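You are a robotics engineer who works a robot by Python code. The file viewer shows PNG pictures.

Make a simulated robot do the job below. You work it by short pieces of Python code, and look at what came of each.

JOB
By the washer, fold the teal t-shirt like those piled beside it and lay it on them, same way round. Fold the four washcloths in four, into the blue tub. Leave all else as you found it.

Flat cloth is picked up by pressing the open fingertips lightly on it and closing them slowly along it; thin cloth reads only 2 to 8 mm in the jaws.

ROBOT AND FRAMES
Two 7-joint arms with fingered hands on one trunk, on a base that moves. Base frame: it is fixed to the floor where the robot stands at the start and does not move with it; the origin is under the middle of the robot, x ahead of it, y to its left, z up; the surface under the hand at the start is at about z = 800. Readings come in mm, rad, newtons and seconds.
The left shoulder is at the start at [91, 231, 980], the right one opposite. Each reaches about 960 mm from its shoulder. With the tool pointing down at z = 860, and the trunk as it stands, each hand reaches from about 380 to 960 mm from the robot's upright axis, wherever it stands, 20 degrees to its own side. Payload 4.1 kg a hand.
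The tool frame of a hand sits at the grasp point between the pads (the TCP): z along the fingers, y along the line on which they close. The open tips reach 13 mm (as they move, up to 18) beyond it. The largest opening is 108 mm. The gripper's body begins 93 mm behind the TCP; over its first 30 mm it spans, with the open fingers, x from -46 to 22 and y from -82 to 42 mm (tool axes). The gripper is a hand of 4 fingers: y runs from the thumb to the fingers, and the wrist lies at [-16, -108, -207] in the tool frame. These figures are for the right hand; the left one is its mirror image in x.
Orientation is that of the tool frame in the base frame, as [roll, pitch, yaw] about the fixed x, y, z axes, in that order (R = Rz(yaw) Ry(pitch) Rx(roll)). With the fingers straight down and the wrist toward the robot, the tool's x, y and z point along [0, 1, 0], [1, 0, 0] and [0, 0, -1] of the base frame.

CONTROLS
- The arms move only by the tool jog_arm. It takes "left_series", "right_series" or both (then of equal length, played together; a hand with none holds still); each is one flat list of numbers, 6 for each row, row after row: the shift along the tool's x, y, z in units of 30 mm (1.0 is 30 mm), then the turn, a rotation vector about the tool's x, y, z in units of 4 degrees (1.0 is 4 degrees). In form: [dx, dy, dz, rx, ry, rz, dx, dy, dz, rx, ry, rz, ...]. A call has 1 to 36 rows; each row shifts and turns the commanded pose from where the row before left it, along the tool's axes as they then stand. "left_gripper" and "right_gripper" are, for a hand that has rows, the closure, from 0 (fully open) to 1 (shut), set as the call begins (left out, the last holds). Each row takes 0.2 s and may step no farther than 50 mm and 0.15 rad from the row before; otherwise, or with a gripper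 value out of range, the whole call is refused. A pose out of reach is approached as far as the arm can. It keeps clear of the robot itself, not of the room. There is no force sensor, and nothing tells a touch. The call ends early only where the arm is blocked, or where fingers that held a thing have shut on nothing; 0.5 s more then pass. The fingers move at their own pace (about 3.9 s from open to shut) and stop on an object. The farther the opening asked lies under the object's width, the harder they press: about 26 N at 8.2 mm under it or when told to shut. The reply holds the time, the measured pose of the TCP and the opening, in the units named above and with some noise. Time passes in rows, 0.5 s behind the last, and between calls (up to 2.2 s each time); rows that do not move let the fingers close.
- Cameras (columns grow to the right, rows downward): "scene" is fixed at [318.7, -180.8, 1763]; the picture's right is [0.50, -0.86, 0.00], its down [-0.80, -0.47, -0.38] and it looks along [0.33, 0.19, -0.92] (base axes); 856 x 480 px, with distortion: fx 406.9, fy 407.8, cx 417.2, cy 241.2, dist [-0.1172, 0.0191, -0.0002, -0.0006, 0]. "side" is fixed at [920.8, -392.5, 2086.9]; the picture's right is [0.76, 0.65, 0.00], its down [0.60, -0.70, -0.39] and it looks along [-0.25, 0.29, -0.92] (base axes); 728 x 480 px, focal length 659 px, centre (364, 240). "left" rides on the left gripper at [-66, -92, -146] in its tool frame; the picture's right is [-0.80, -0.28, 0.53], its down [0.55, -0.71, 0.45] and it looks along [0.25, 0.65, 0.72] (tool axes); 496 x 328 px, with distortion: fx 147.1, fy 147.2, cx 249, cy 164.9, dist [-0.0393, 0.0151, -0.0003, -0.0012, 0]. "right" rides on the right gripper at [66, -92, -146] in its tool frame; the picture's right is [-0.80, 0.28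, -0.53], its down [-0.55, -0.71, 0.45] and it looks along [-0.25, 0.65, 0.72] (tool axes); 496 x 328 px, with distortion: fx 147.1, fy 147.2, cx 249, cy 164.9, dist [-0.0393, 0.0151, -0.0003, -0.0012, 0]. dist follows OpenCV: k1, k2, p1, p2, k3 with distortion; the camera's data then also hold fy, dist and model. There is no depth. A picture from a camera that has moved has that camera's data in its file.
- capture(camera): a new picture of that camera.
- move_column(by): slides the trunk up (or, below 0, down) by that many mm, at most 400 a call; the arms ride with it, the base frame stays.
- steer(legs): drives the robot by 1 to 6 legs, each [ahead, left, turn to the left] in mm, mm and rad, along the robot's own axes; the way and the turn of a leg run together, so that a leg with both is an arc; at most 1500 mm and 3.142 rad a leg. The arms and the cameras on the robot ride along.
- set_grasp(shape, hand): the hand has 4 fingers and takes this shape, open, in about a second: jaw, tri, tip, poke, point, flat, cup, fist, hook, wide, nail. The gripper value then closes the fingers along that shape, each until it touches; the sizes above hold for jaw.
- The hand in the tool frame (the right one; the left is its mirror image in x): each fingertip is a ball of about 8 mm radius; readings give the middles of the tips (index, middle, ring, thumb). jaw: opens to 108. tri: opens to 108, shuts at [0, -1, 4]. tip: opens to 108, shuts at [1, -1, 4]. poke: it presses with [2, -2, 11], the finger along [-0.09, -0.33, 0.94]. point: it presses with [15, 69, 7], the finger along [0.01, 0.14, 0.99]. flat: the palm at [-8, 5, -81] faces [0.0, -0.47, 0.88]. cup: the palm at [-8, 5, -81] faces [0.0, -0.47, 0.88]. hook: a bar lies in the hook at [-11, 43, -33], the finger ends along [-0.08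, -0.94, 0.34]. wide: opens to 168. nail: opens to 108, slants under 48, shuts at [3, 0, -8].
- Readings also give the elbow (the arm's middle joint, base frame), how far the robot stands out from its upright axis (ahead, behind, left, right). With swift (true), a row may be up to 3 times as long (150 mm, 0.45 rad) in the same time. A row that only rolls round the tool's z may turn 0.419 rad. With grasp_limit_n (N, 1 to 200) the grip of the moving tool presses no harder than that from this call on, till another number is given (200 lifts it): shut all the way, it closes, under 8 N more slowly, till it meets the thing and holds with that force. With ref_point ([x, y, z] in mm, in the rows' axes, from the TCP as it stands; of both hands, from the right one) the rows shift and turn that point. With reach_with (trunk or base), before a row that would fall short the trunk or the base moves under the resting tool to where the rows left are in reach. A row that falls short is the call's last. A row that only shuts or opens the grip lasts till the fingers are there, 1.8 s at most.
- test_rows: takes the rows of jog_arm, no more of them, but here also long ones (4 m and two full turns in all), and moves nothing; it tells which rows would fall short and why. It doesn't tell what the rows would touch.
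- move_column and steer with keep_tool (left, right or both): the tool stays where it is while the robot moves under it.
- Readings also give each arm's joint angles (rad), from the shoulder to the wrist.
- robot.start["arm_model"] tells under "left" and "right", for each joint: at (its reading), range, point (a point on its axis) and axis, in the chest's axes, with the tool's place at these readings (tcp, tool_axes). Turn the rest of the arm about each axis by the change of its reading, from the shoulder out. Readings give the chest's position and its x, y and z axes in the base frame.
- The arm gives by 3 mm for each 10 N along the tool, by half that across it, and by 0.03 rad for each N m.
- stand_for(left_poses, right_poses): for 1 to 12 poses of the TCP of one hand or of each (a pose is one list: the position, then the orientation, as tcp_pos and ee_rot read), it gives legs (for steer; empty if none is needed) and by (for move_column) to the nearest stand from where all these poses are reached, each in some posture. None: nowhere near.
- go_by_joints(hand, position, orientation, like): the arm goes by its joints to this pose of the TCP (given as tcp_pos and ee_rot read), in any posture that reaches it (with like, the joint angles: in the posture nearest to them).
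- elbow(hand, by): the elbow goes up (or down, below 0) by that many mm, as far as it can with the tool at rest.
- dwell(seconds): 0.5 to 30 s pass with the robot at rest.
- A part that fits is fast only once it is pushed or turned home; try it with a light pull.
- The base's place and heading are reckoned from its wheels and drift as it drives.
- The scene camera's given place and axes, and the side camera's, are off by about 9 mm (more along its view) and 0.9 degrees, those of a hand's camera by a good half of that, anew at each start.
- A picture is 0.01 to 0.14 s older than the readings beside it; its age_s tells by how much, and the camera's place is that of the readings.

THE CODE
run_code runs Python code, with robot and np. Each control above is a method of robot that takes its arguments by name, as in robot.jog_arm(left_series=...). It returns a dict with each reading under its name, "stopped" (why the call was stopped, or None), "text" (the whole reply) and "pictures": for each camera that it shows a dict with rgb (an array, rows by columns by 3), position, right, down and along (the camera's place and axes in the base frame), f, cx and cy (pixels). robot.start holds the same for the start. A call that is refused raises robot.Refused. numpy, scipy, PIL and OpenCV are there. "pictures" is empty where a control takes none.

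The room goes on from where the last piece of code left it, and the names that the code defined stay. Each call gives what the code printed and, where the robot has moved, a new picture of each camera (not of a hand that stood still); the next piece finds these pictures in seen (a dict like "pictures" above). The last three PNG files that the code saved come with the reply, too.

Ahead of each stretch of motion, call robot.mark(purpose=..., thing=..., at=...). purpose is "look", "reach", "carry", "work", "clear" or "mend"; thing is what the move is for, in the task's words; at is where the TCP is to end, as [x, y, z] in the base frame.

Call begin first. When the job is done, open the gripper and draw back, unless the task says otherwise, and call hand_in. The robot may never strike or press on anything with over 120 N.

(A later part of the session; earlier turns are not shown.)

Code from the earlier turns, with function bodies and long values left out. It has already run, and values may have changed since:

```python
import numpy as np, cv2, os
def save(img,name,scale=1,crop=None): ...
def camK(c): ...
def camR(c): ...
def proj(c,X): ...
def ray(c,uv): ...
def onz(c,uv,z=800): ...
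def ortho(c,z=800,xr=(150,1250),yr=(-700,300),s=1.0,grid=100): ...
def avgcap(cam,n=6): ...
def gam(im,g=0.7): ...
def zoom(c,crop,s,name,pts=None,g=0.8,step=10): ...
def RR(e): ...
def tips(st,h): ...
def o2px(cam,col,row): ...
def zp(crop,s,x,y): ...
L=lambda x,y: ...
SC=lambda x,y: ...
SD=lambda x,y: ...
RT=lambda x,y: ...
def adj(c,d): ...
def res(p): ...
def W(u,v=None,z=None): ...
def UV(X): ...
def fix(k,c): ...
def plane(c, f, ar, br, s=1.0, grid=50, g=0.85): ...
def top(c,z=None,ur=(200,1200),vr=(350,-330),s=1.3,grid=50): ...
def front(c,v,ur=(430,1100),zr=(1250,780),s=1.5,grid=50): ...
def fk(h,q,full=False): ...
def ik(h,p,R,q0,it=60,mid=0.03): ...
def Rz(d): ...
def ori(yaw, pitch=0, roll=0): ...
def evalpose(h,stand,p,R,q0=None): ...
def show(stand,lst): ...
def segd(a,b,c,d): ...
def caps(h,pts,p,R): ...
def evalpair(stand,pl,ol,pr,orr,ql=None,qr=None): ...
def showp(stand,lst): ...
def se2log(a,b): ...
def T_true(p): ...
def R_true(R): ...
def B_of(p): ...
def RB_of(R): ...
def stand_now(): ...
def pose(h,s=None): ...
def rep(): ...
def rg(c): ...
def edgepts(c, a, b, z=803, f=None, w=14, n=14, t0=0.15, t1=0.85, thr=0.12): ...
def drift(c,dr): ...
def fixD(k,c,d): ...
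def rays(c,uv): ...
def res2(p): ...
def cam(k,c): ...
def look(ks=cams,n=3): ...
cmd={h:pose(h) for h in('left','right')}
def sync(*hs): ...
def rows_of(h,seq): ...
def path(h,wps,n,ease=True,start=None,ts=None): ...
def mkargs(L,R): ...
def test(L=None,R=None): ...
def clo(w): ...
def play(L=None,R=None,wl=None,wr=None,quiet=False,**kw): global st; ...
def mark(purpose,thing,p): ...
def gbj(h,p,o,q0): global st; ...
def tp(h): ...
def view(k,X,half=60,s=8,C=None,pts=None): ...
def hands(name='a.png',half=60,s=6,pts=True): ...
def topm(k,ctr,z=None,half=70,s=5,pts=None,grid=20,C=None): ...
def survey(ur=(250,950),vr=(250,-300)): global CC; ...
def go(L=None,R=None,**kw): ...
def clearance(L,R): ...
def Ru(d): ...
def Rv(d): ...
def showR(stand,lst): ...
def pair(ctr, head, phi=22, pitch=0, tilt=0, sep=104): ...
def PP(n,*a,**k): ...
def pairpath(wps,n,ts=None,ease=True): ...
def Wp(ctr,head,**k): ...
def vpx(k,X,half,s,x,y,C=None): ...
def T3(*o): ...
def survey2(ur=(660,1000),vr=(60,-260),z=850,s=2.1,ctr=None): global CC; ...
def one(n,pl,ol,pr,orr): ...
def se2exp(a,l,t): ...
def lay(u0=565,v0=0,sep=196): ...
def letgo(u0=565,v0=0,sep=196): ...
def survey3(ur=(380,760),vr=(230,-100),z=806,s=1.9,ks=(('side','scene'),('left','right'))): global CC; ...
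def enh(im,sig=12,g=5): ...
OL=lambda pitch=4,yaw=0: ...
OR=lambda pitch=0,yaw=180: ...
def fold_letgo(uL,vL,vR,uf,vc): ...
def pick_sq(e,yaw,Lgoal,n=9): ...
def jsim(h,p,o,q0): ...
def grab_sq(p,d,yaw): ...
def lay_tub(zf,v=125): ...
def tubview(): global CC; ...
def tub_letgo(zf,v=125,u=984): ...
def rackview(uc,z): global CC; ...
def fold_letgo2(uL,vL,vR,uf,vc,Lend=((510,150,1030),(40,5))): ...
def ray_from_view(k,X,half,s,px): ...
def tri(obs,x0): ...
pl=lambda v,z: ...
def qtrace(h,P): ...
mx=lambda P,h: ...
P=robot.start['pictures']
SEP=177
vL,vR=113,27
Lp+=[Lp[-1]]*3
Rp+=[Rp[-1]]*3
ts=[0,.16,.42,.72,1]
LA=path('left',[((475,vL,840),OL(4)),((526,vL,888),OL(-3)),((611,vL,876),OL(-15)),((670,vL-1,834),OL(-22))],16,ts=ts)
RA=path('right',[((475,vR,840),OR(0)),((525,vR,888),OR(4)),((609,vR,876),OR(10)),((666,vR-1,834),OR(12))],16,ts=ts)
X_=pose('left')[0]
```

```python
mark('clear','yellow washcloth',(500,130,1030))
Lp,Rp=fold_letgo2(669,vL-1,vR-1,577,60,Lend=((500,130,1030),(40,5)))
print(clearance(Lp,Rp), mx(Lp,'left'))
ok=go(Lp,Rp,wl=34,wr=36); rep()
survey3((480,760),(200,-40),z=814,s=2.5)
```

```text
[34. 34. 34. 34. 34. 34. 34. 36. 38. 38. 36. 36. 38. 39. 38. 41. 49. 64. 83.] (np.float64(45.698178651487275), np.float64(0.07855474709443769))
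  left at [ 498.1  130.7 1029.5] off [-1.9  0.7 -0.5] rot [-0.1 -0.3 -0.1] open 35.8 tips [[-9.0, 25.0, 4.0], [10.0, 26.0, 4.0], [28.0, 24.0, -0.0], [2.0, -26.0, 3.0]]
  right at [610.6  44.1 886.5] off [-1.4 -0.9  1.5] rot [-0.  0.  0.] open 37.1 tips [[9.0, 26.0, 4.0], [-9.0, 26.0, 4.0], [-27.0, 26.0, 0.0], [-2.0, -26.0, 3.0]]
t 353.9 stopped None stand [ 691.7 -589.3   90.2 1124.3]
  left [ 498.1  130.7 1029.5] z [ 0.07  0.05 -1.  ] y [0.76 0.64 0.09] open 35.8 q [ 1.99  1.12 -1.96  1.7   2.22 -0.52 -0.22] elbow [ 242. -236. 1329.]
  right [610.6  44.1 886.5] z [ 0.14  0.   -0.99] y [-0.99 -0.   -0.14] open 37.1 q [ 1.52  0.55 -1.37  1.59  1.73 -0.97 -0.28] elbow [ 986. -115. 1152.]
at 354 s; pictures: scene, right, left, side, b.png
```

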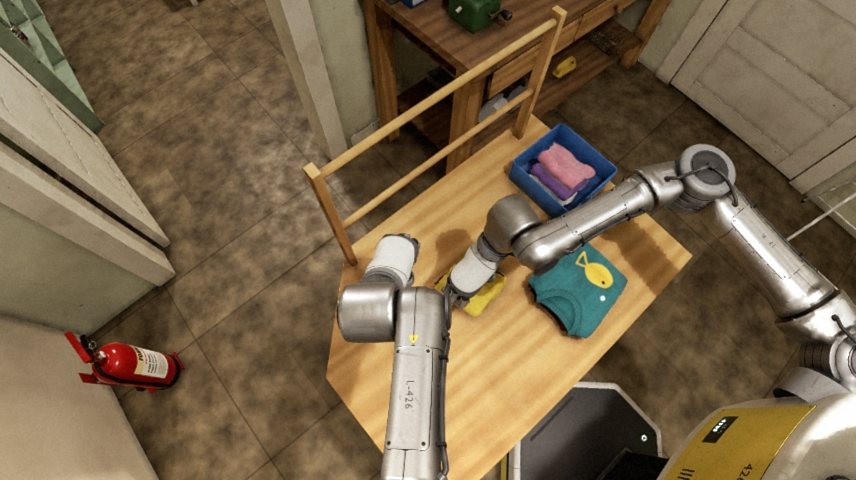

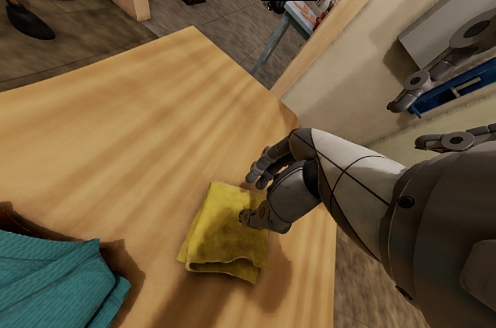

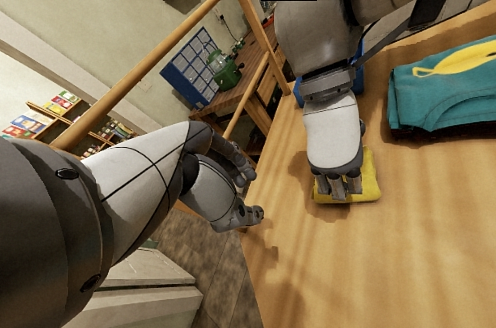

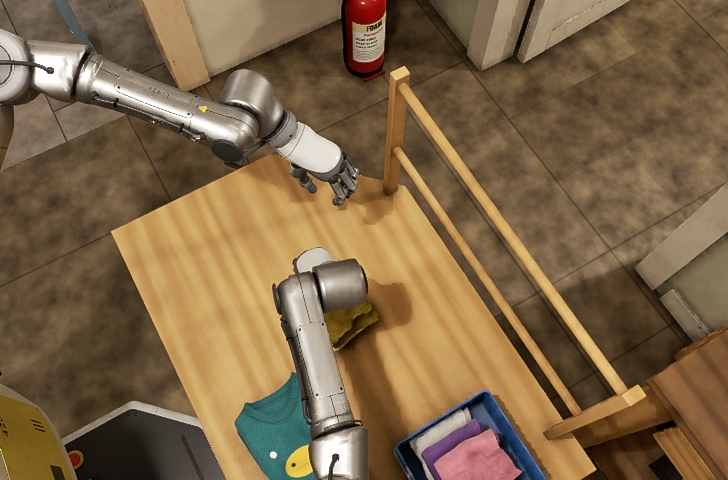

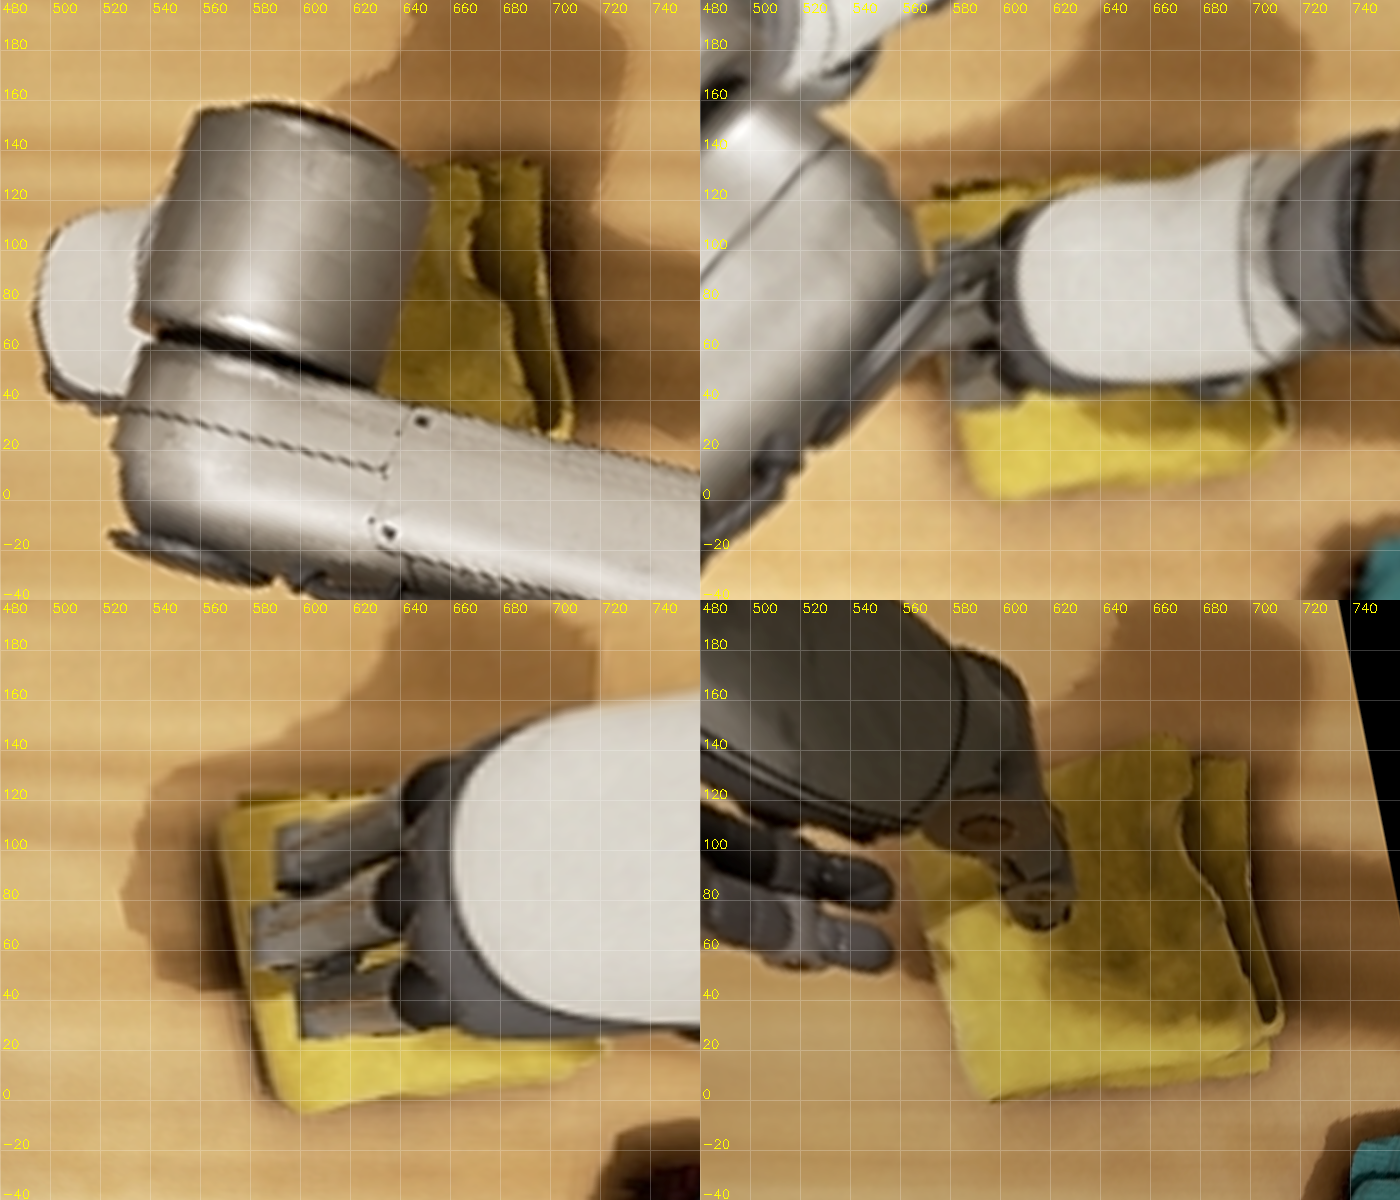

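```python
mark('reach','yellow washcloth',(595,63,816))
ok,p,d=pick_sq((577,59),192,None,n=6); rep()
CC=look(); hands('a.png',70,5); print(np.round(tp('right')))
```

```text
[78. 71. 67. 69. 72. 74.]
  right at [593.1  61.2 819.5] off [-1.5 -1.6  3. ] rot [ 0.1 -0.3  0.4] open 37.4 tips [[9.0, 26.0, 4.0], [-9.0, 26.0, 4.0], [-27.0, 26.0, 0.0], [-2.0, -26.0, 3.0]]
t 355.5 stopped None stand [ 691.7 -589.3   90.2 1122.7]
  left [ 498.1  130.4 1029.8] z [ 0.07  0.05 -1.  ] y [0.76 0.64 0.09] open 35.8 q [ 1.99  1.12 -1.96  1.7   2.22 -0.52 -0.22] elbow [ 242. -236. 1328.]
  right [593.1  61.2 819.5] z [ 0.21  0.05 -0.98] y [-0.95 -0.21 -0.21] open 37.4 q [ 1.48  0.37 -1.39  1.32  1.78 -1.07 -0.63] elbow [ 927. -111. 1111.]
[[571.  47. 810.]
 [567.  65. 811.]
 [562.  82. 813.]
 [619.  69. 822.]]
at 355 s; pictures: scene, right, side, a.png
```

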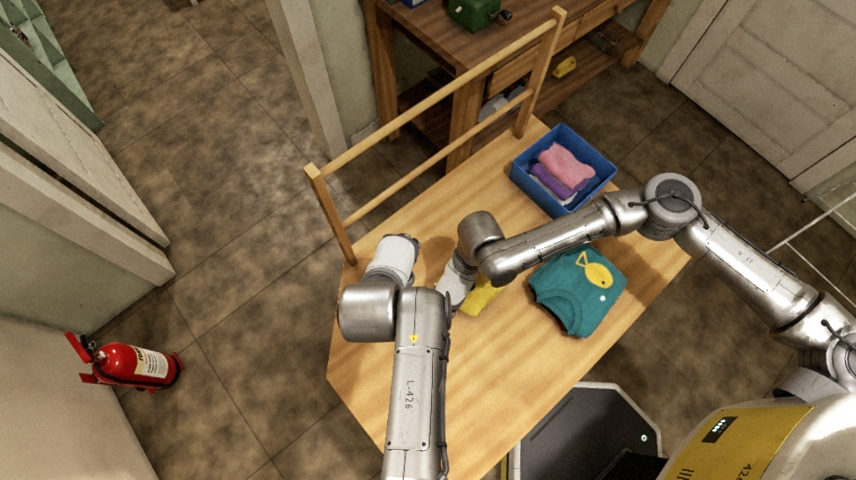

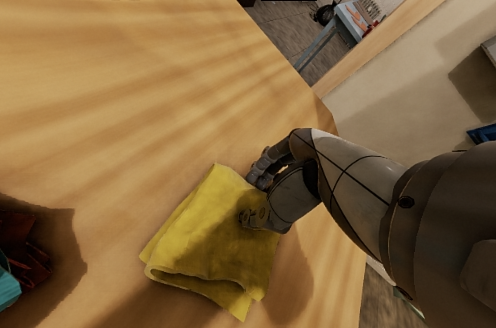

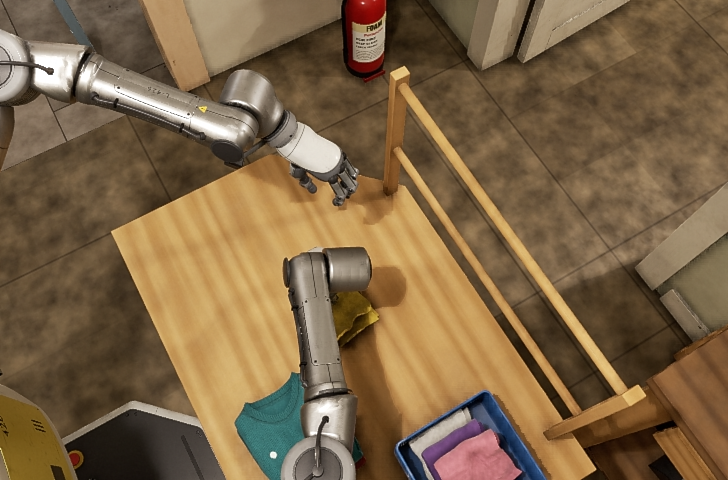

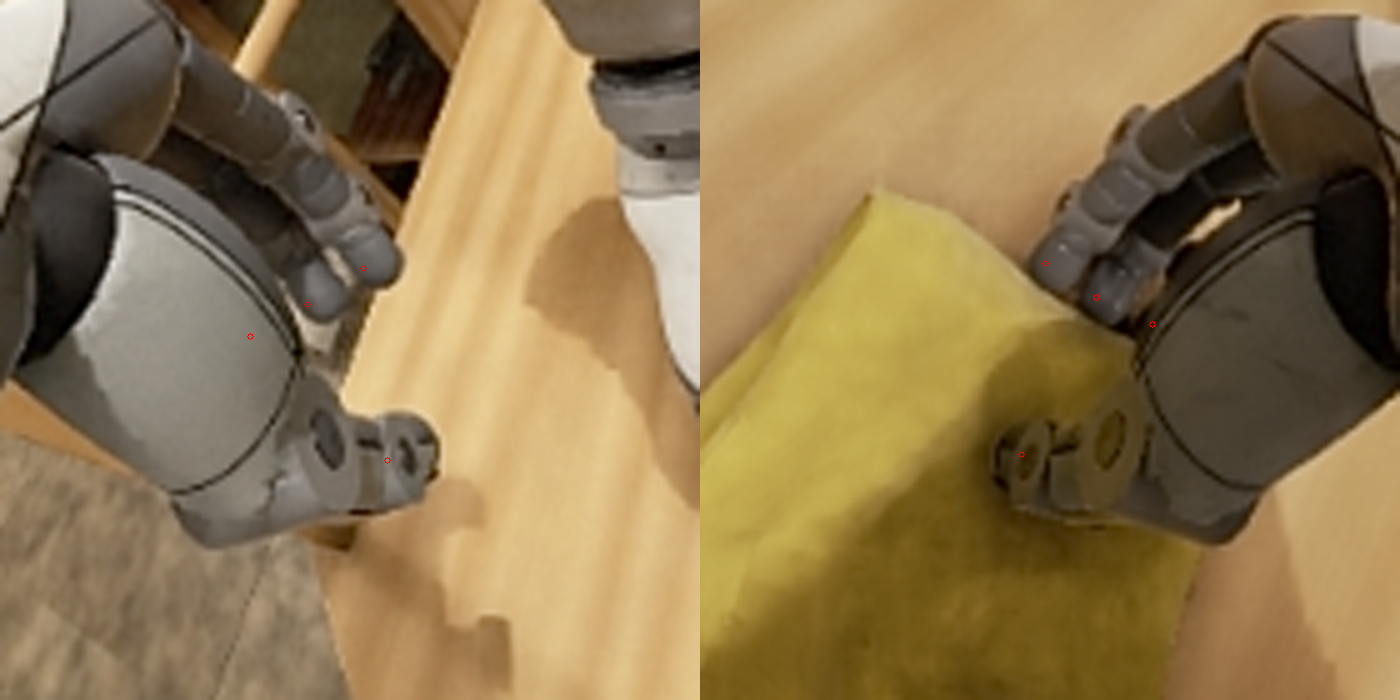

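```python
mark('carry','yellow washcloth',(964,122,886))
grab_sq(p,d,192)
q=cmd['right'][0].copy()
Rp=path('right',[((q[0]+12,q[1]+2,870),(192,-22)),((q[0]+70,q[1]+14,960),(186,-20)),((880,118,1036),(180,-15))],15)
print(clearance(None,Rp))
ok=go(None,Rp); rep()
CC=look(); Xc=pose('right')[0]-[0,0,40]
save(np.vstack([np.hstack([plane(CC['left'],lambda A,B:W(np.stack([np.full_like(A,885),A,B],-1)),(240,20),(1080,860),3,20),view('right',Xc,110,3)]),
 np.hstack([view('scene',Xc,44,7.5),view('side',Xc,44,7.5)])]),'a.png')
```

```text
right at [606.1  64.1 817.9] off [-1.2 -1.3  2.4] rot [ 0.  -0.1  0. ] open 3.5 tips [[9.0, 4.0, 5.0], [-9.0, 5.0, 5.0], [-28.0, 2.0, 0.0], [-2.0, -24.0, 4.0]]
[ 51.  51.  56.  63.  68.  74.  85. 103. 123. 145. 169. 194. 218. 239. 256.]
  right at [ 879.9  117.9 1037.9] off [-0.1 -0.1  1.9] rot [-0.3 -0.2  0.4] open 0.0 tips [[9.0, 4.0, 5.0], [-10.0, 4.0, 6.0], [-28.0, 2.0, 2.0], [-1.0, -21.0, 5.0]]
t 361.2 stopped None stand [ 691.7 -589.3   90.2 1125. ]
  left [ 499.1  130.5 1029.6] z [ 0.07  0.05 -1.  ] y [0.76 0.64 0.09] open 35.8 q [ 1.99  1.12 -1.96  1.7   2.21 -0.52 -0.22] elbow [ 242. -236. 1330.]
  right [ 879.9  117.9 1037.9] z [ 0.26 -0.   -0.96] y [-0.96 -0.01 -0.26] open 0.0 q [ 1.62  0.92 -1.25  1.37  2.03 -1.44 -0.77] elbow [1103. -165. 1232.]
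at 363 s; pictures: scene, right, side, a.png
```

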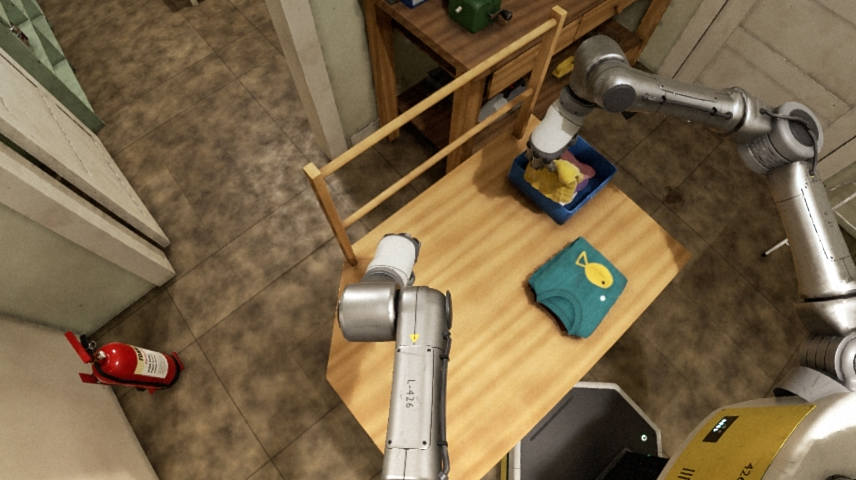

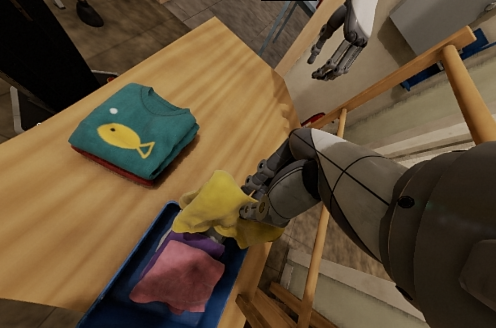

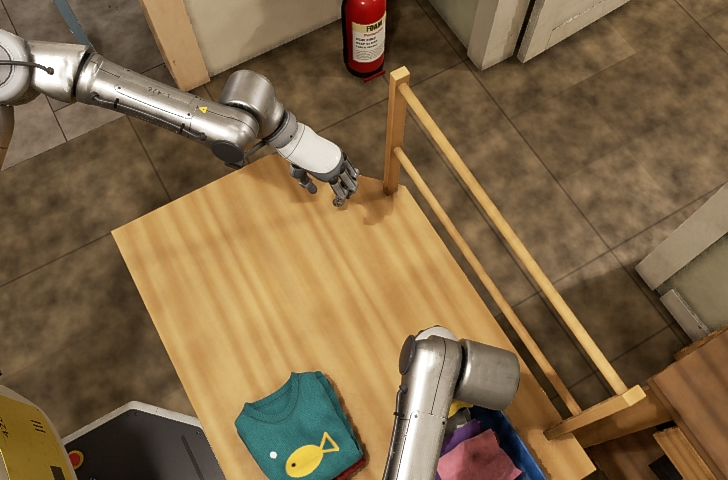

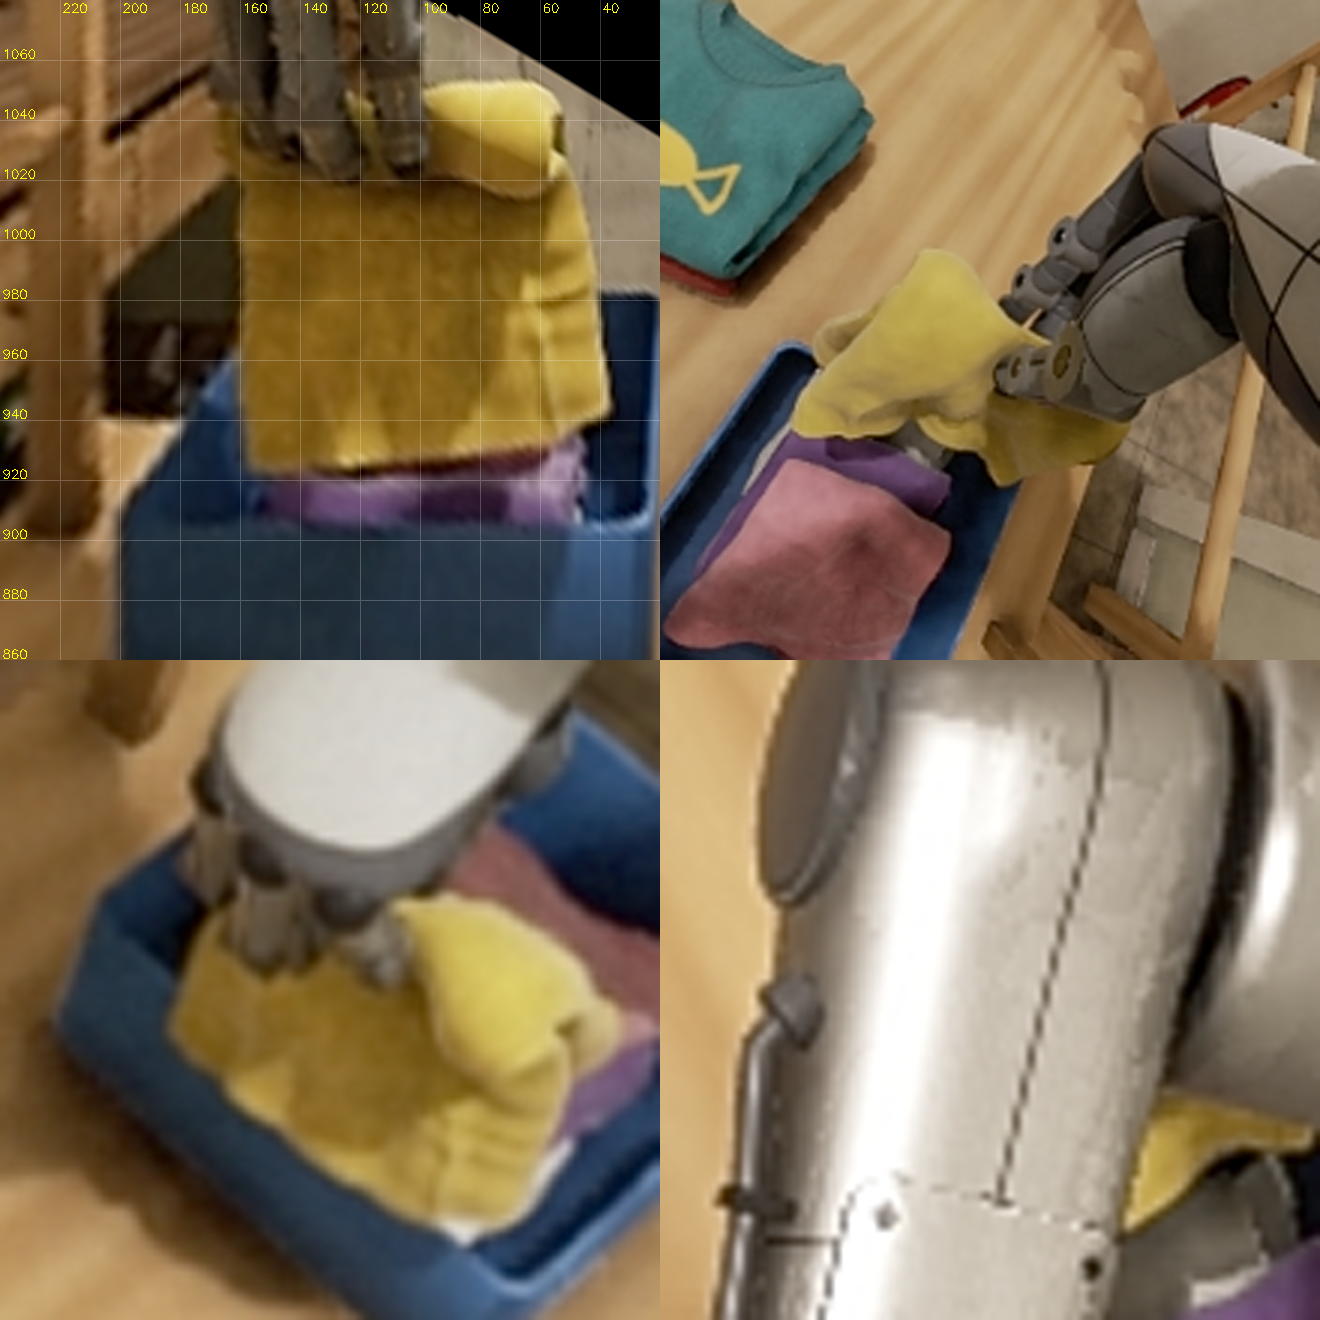

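```python
v=133
Rp=path('right',[((985,v,1040),(180,-13)),((1044,v,1016),(180,-12)),((1052,v,982),(180,-12)),((1038,v,954),(180,-10)),((1011,v,926),(180,-8)),((986,v,903),(180,-4)),((974,v,891),(180,2)),((964,v,887),(180,12))],20)
print(mx(Rp,'right'))
ok=go(None,Rp); rep()
CC=look(n=5)
im=view('right',(1010,125,870),85,8); save(gam(im,0.85),'a.png')
save(np.hstack([top(CC['right'],875,(920,1130),(230,30),3.3,20),top(CC['scene'],875,(920,1130),(230,30),3.3,20)]),'b.png')
```

```text
(np.float64(27.700980525705187), np.float64(0.061351750521230784))
  right at [964.1 133.4 889.6] off [0.1 0.4 2.6] rot [ 0.  -0.1  0.2] open 0.0 tips [[9.0, 5.0, 5.0], [-10.0, 7.0, 7.0], [-28.0, 3.0, 1.0], [-1.0, -18.0, 4.0]]
t 367.3 stopped None stand [ 691.7 -589.3   90.2 1124.4]
  left [ 499.4  130.2 1029.9] z [ 0.07  0.06 -1.  ] y [0.76 0.64 0.09] open 35.8 q [ 1.99  1.11 -1.97  1.7   2.22 -0.52 -0.23] elbow [ 243. -235. 1331.]
  right [964.1 133.4 889.6] z [-0.21 -0.   -0.98] y [-0.98 -0.    0.21] open 0.0 q [ 1.22  0.98 -1.04  1.12  2.28 -1.32 -1.3 ] elbow [1160. -192. 1112.]
at 367 s; pictures: scene, right, side, a.png, b.png
```

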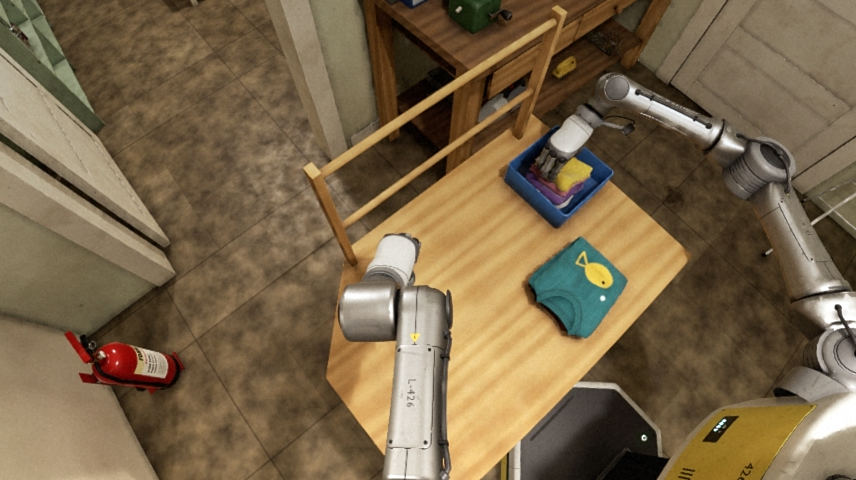

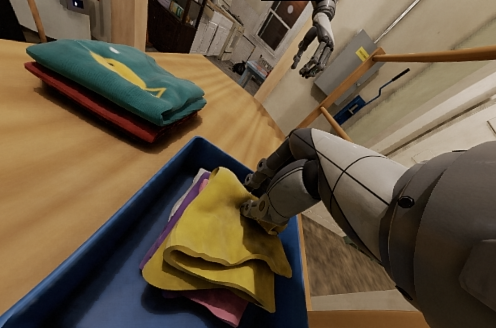

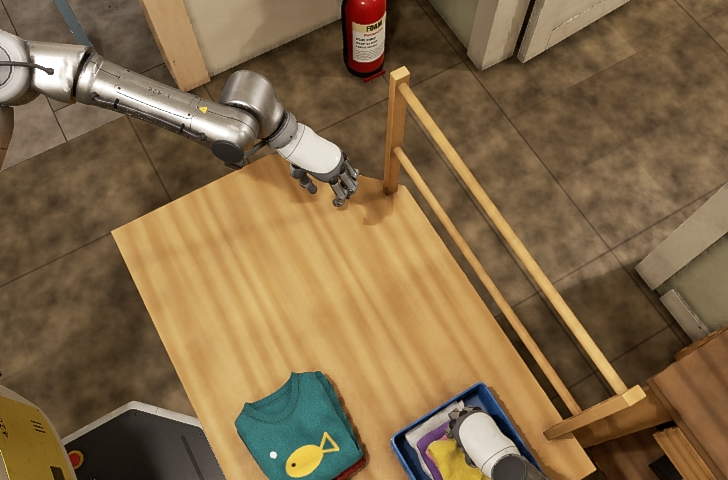

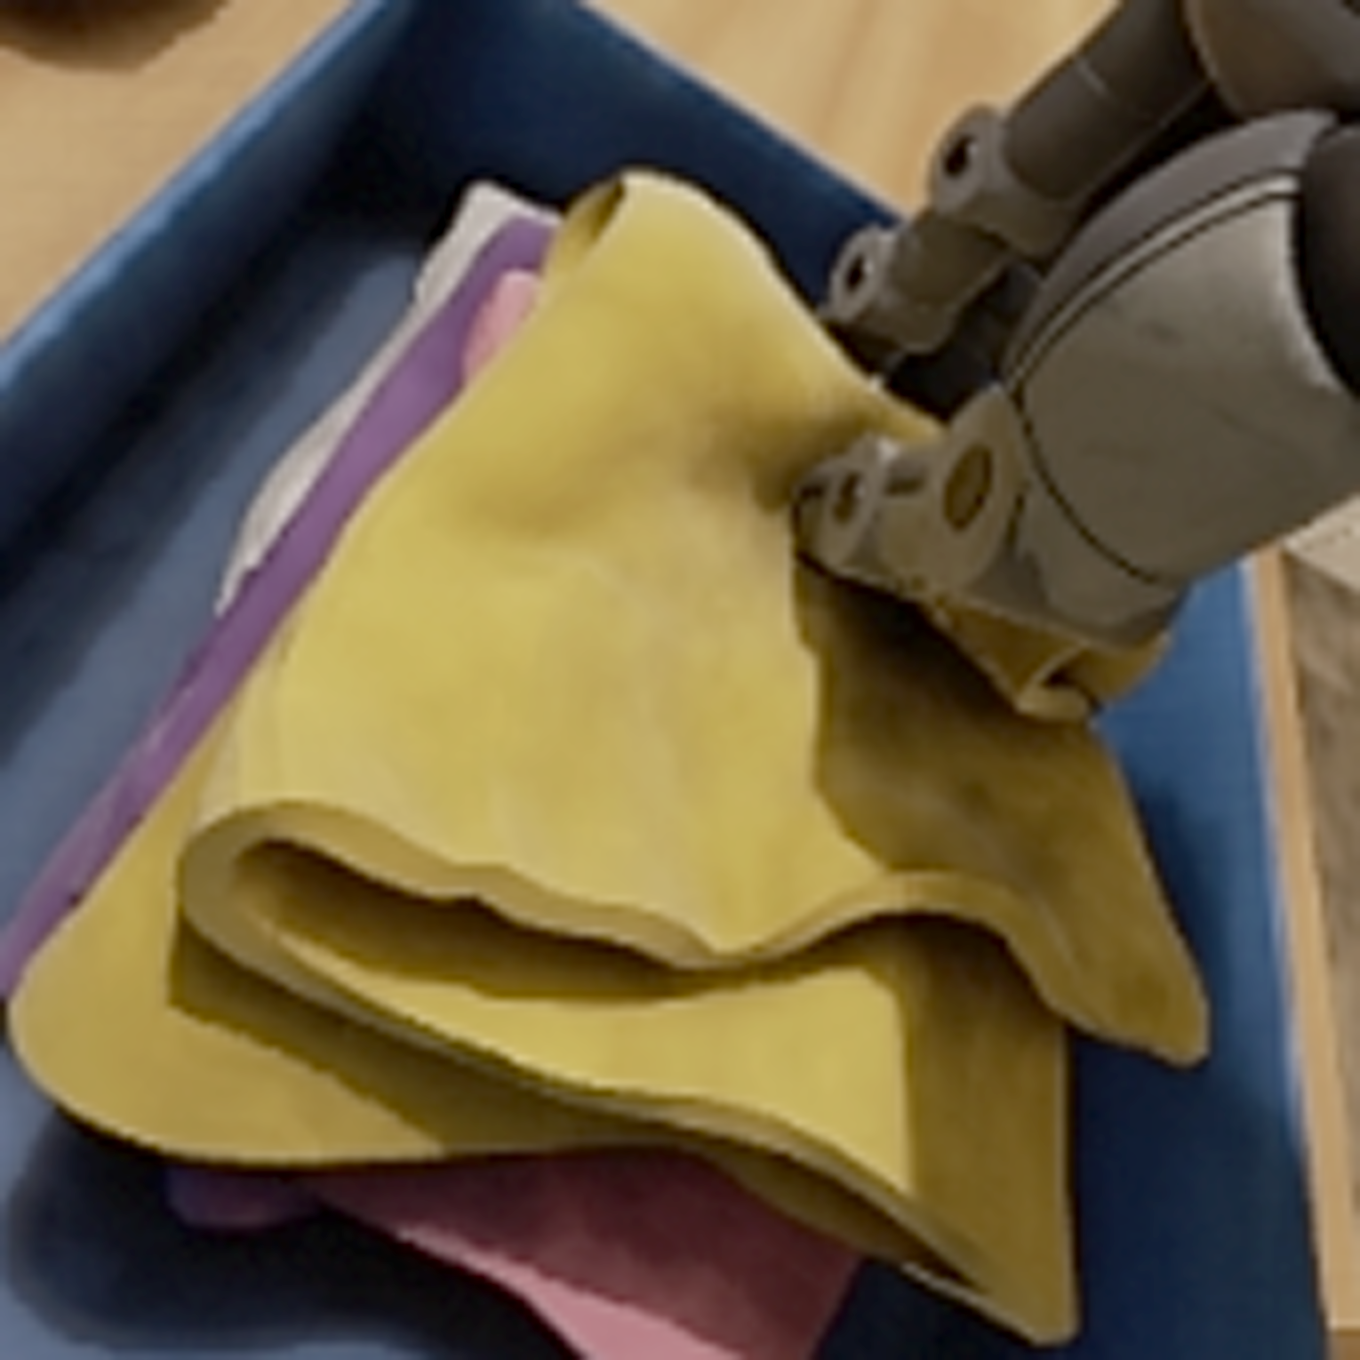

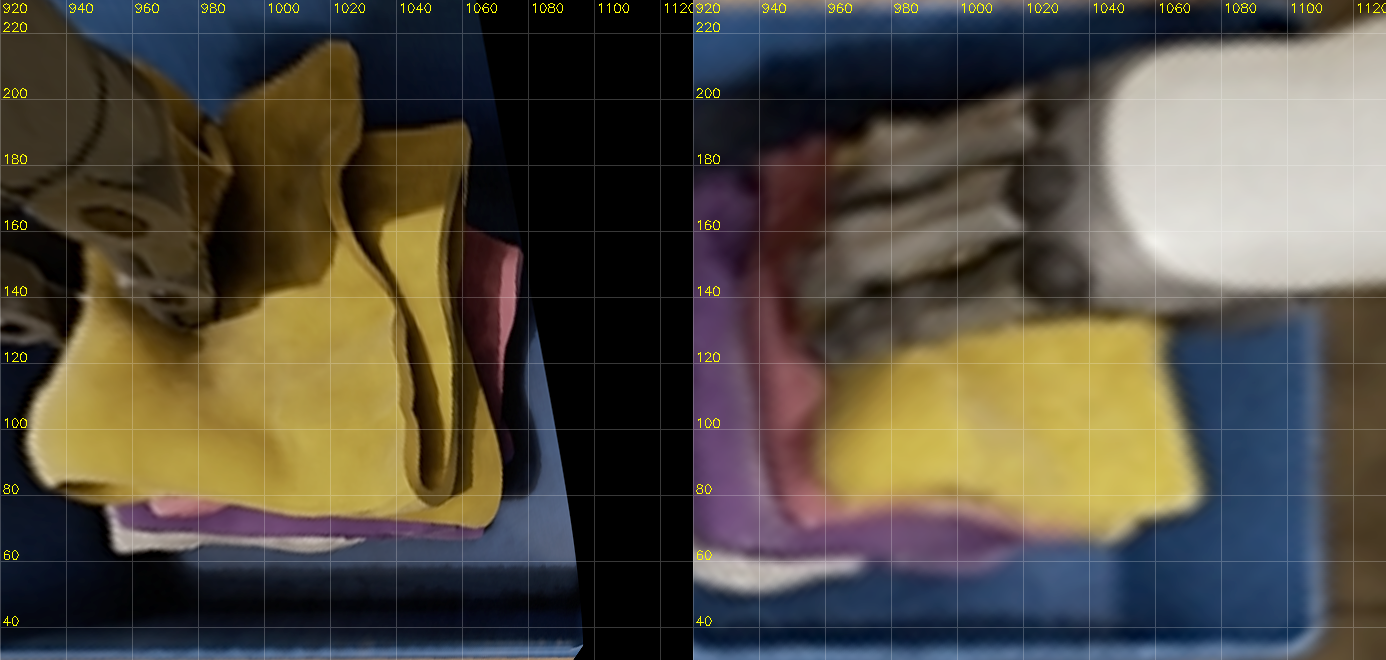

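```python
C0={k:cam(k,P[k]) for k in('side','scene')}
save(np.vstack([np.hstack([top(C[k],883,(880,1150),(250,10),2.6,20) for k in('side','scene')]) for C in (C0,CC)]),'b.png')
save(np.hstack([view('left',(1000,128,870),45,8),view('scene',(1000,128,870),45,8)]),'a.png')
```

```text
at 367 s; pictures: b.png, a.png
```

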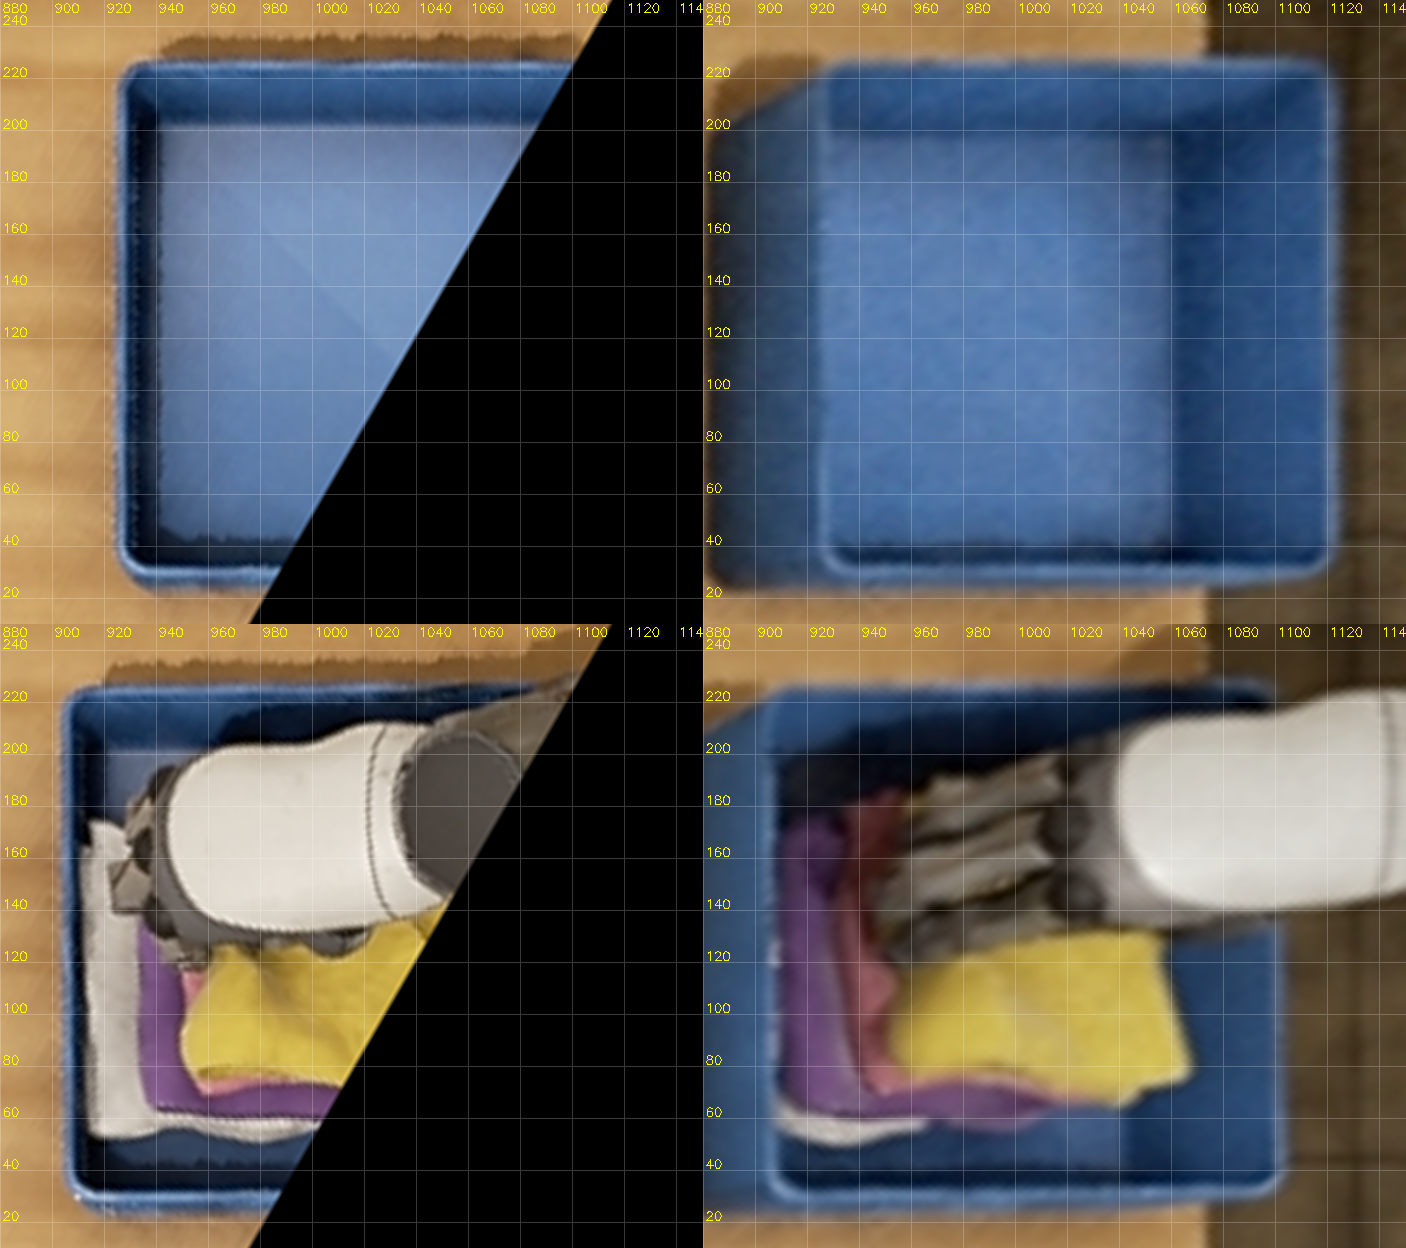

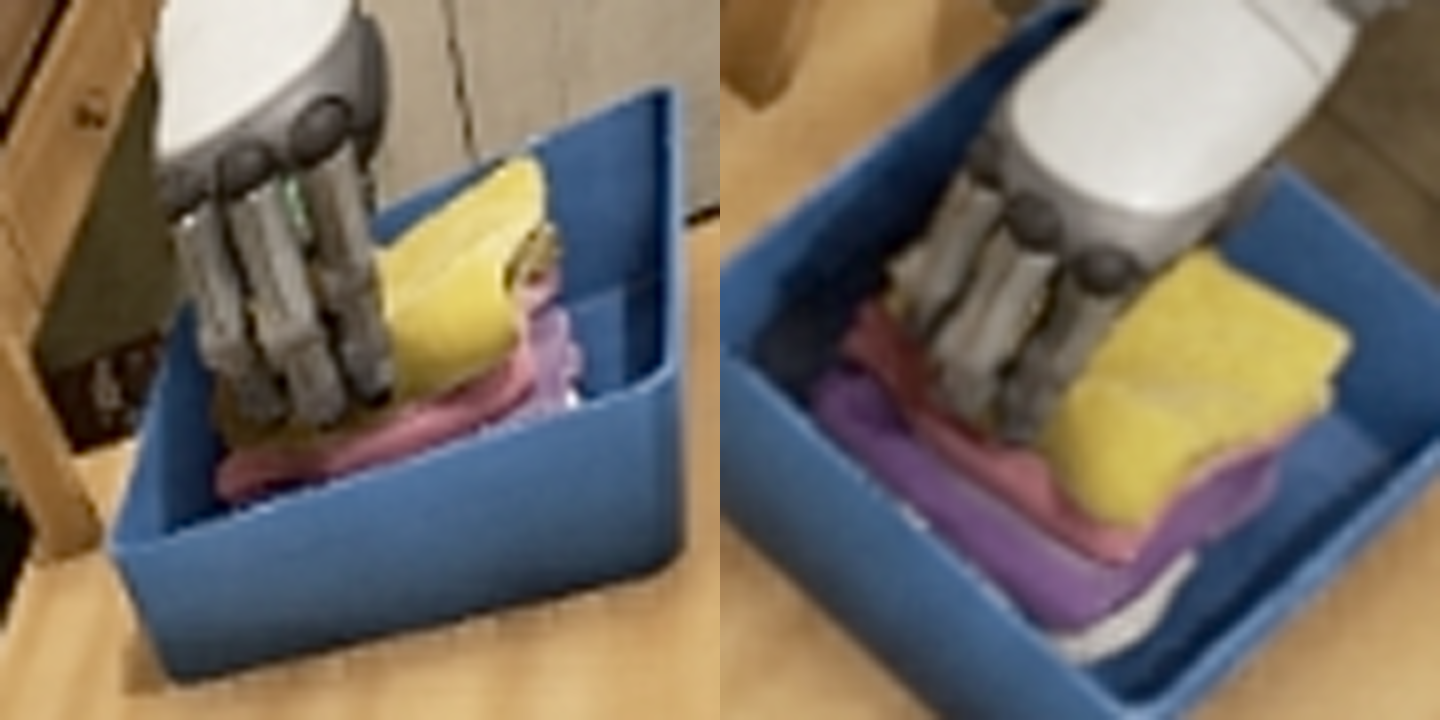

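```python
mark('mend','yellow washcloth',(986,146,894))
v=146
Rp=path('right',[((972,133,902),(180,4)),((1000,135,938),(180,-6)),((1034,140,980),(180,-11)),((1052,v,998),(180,-12))],9)
Rp+=path('right',[((1058,v,980),(180,-12)),((1046,v,954),(180,-10)),((1022,v,928),(180,-8)),((1002,v,907),(180,-4)),((992,v,897),(180,2)),((986,v,894),(180,10))],13,start=Rp[-1])
print(mx(Rp,'right'))
ok=go(None,Rp); rep()
CC=look(n=5)
im=view('right',(1030,135,870),85,8); save(gam(im,0.85),'a.png')
save(np.hstack([top(CC[k],875,(890,1120),(240,20),2.2,20) for k in('right','scene','side')]),'b.png')
```

```text
(np.float64(24.712101626227078), np.float64(0.07732307513962648))
  right at [986.5 146.6 896.2] off [0.5 0.6 2.2] rot [-0.1  0.1  0.3] open 0.0 tips [[11.0, 5.0, 5.0], [-9.0, 6.0, 7.0], [-28.0, 3.0, 1.0], [-0.0, -19.0, 3.0]]
t 372.4 stopped None stand [ 691.7 -589.3   90.2 1124. ]
  left [ 499.5  130.4 1029.8] z [ 0.07  0.06 -1.  ] y [0.76 0.64 0.09] open 35.8 q [ 2.    1.11 -1.98  1.7   2.24 -0.51 -0.24] elbow [ 245. -236. 1332.]
  right [986.5 146.6 896.2] z [-0.18 -0.   -0.98] y [-0.98 -0.    0.18] open 0.0 q [ 1.26  0.95 -1.05  0.99  2.27 -1.4  -1.35] elbow [1149. -182. 1120.]
at 373 s; pictures: scene, right, side, a.png, b.png
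```

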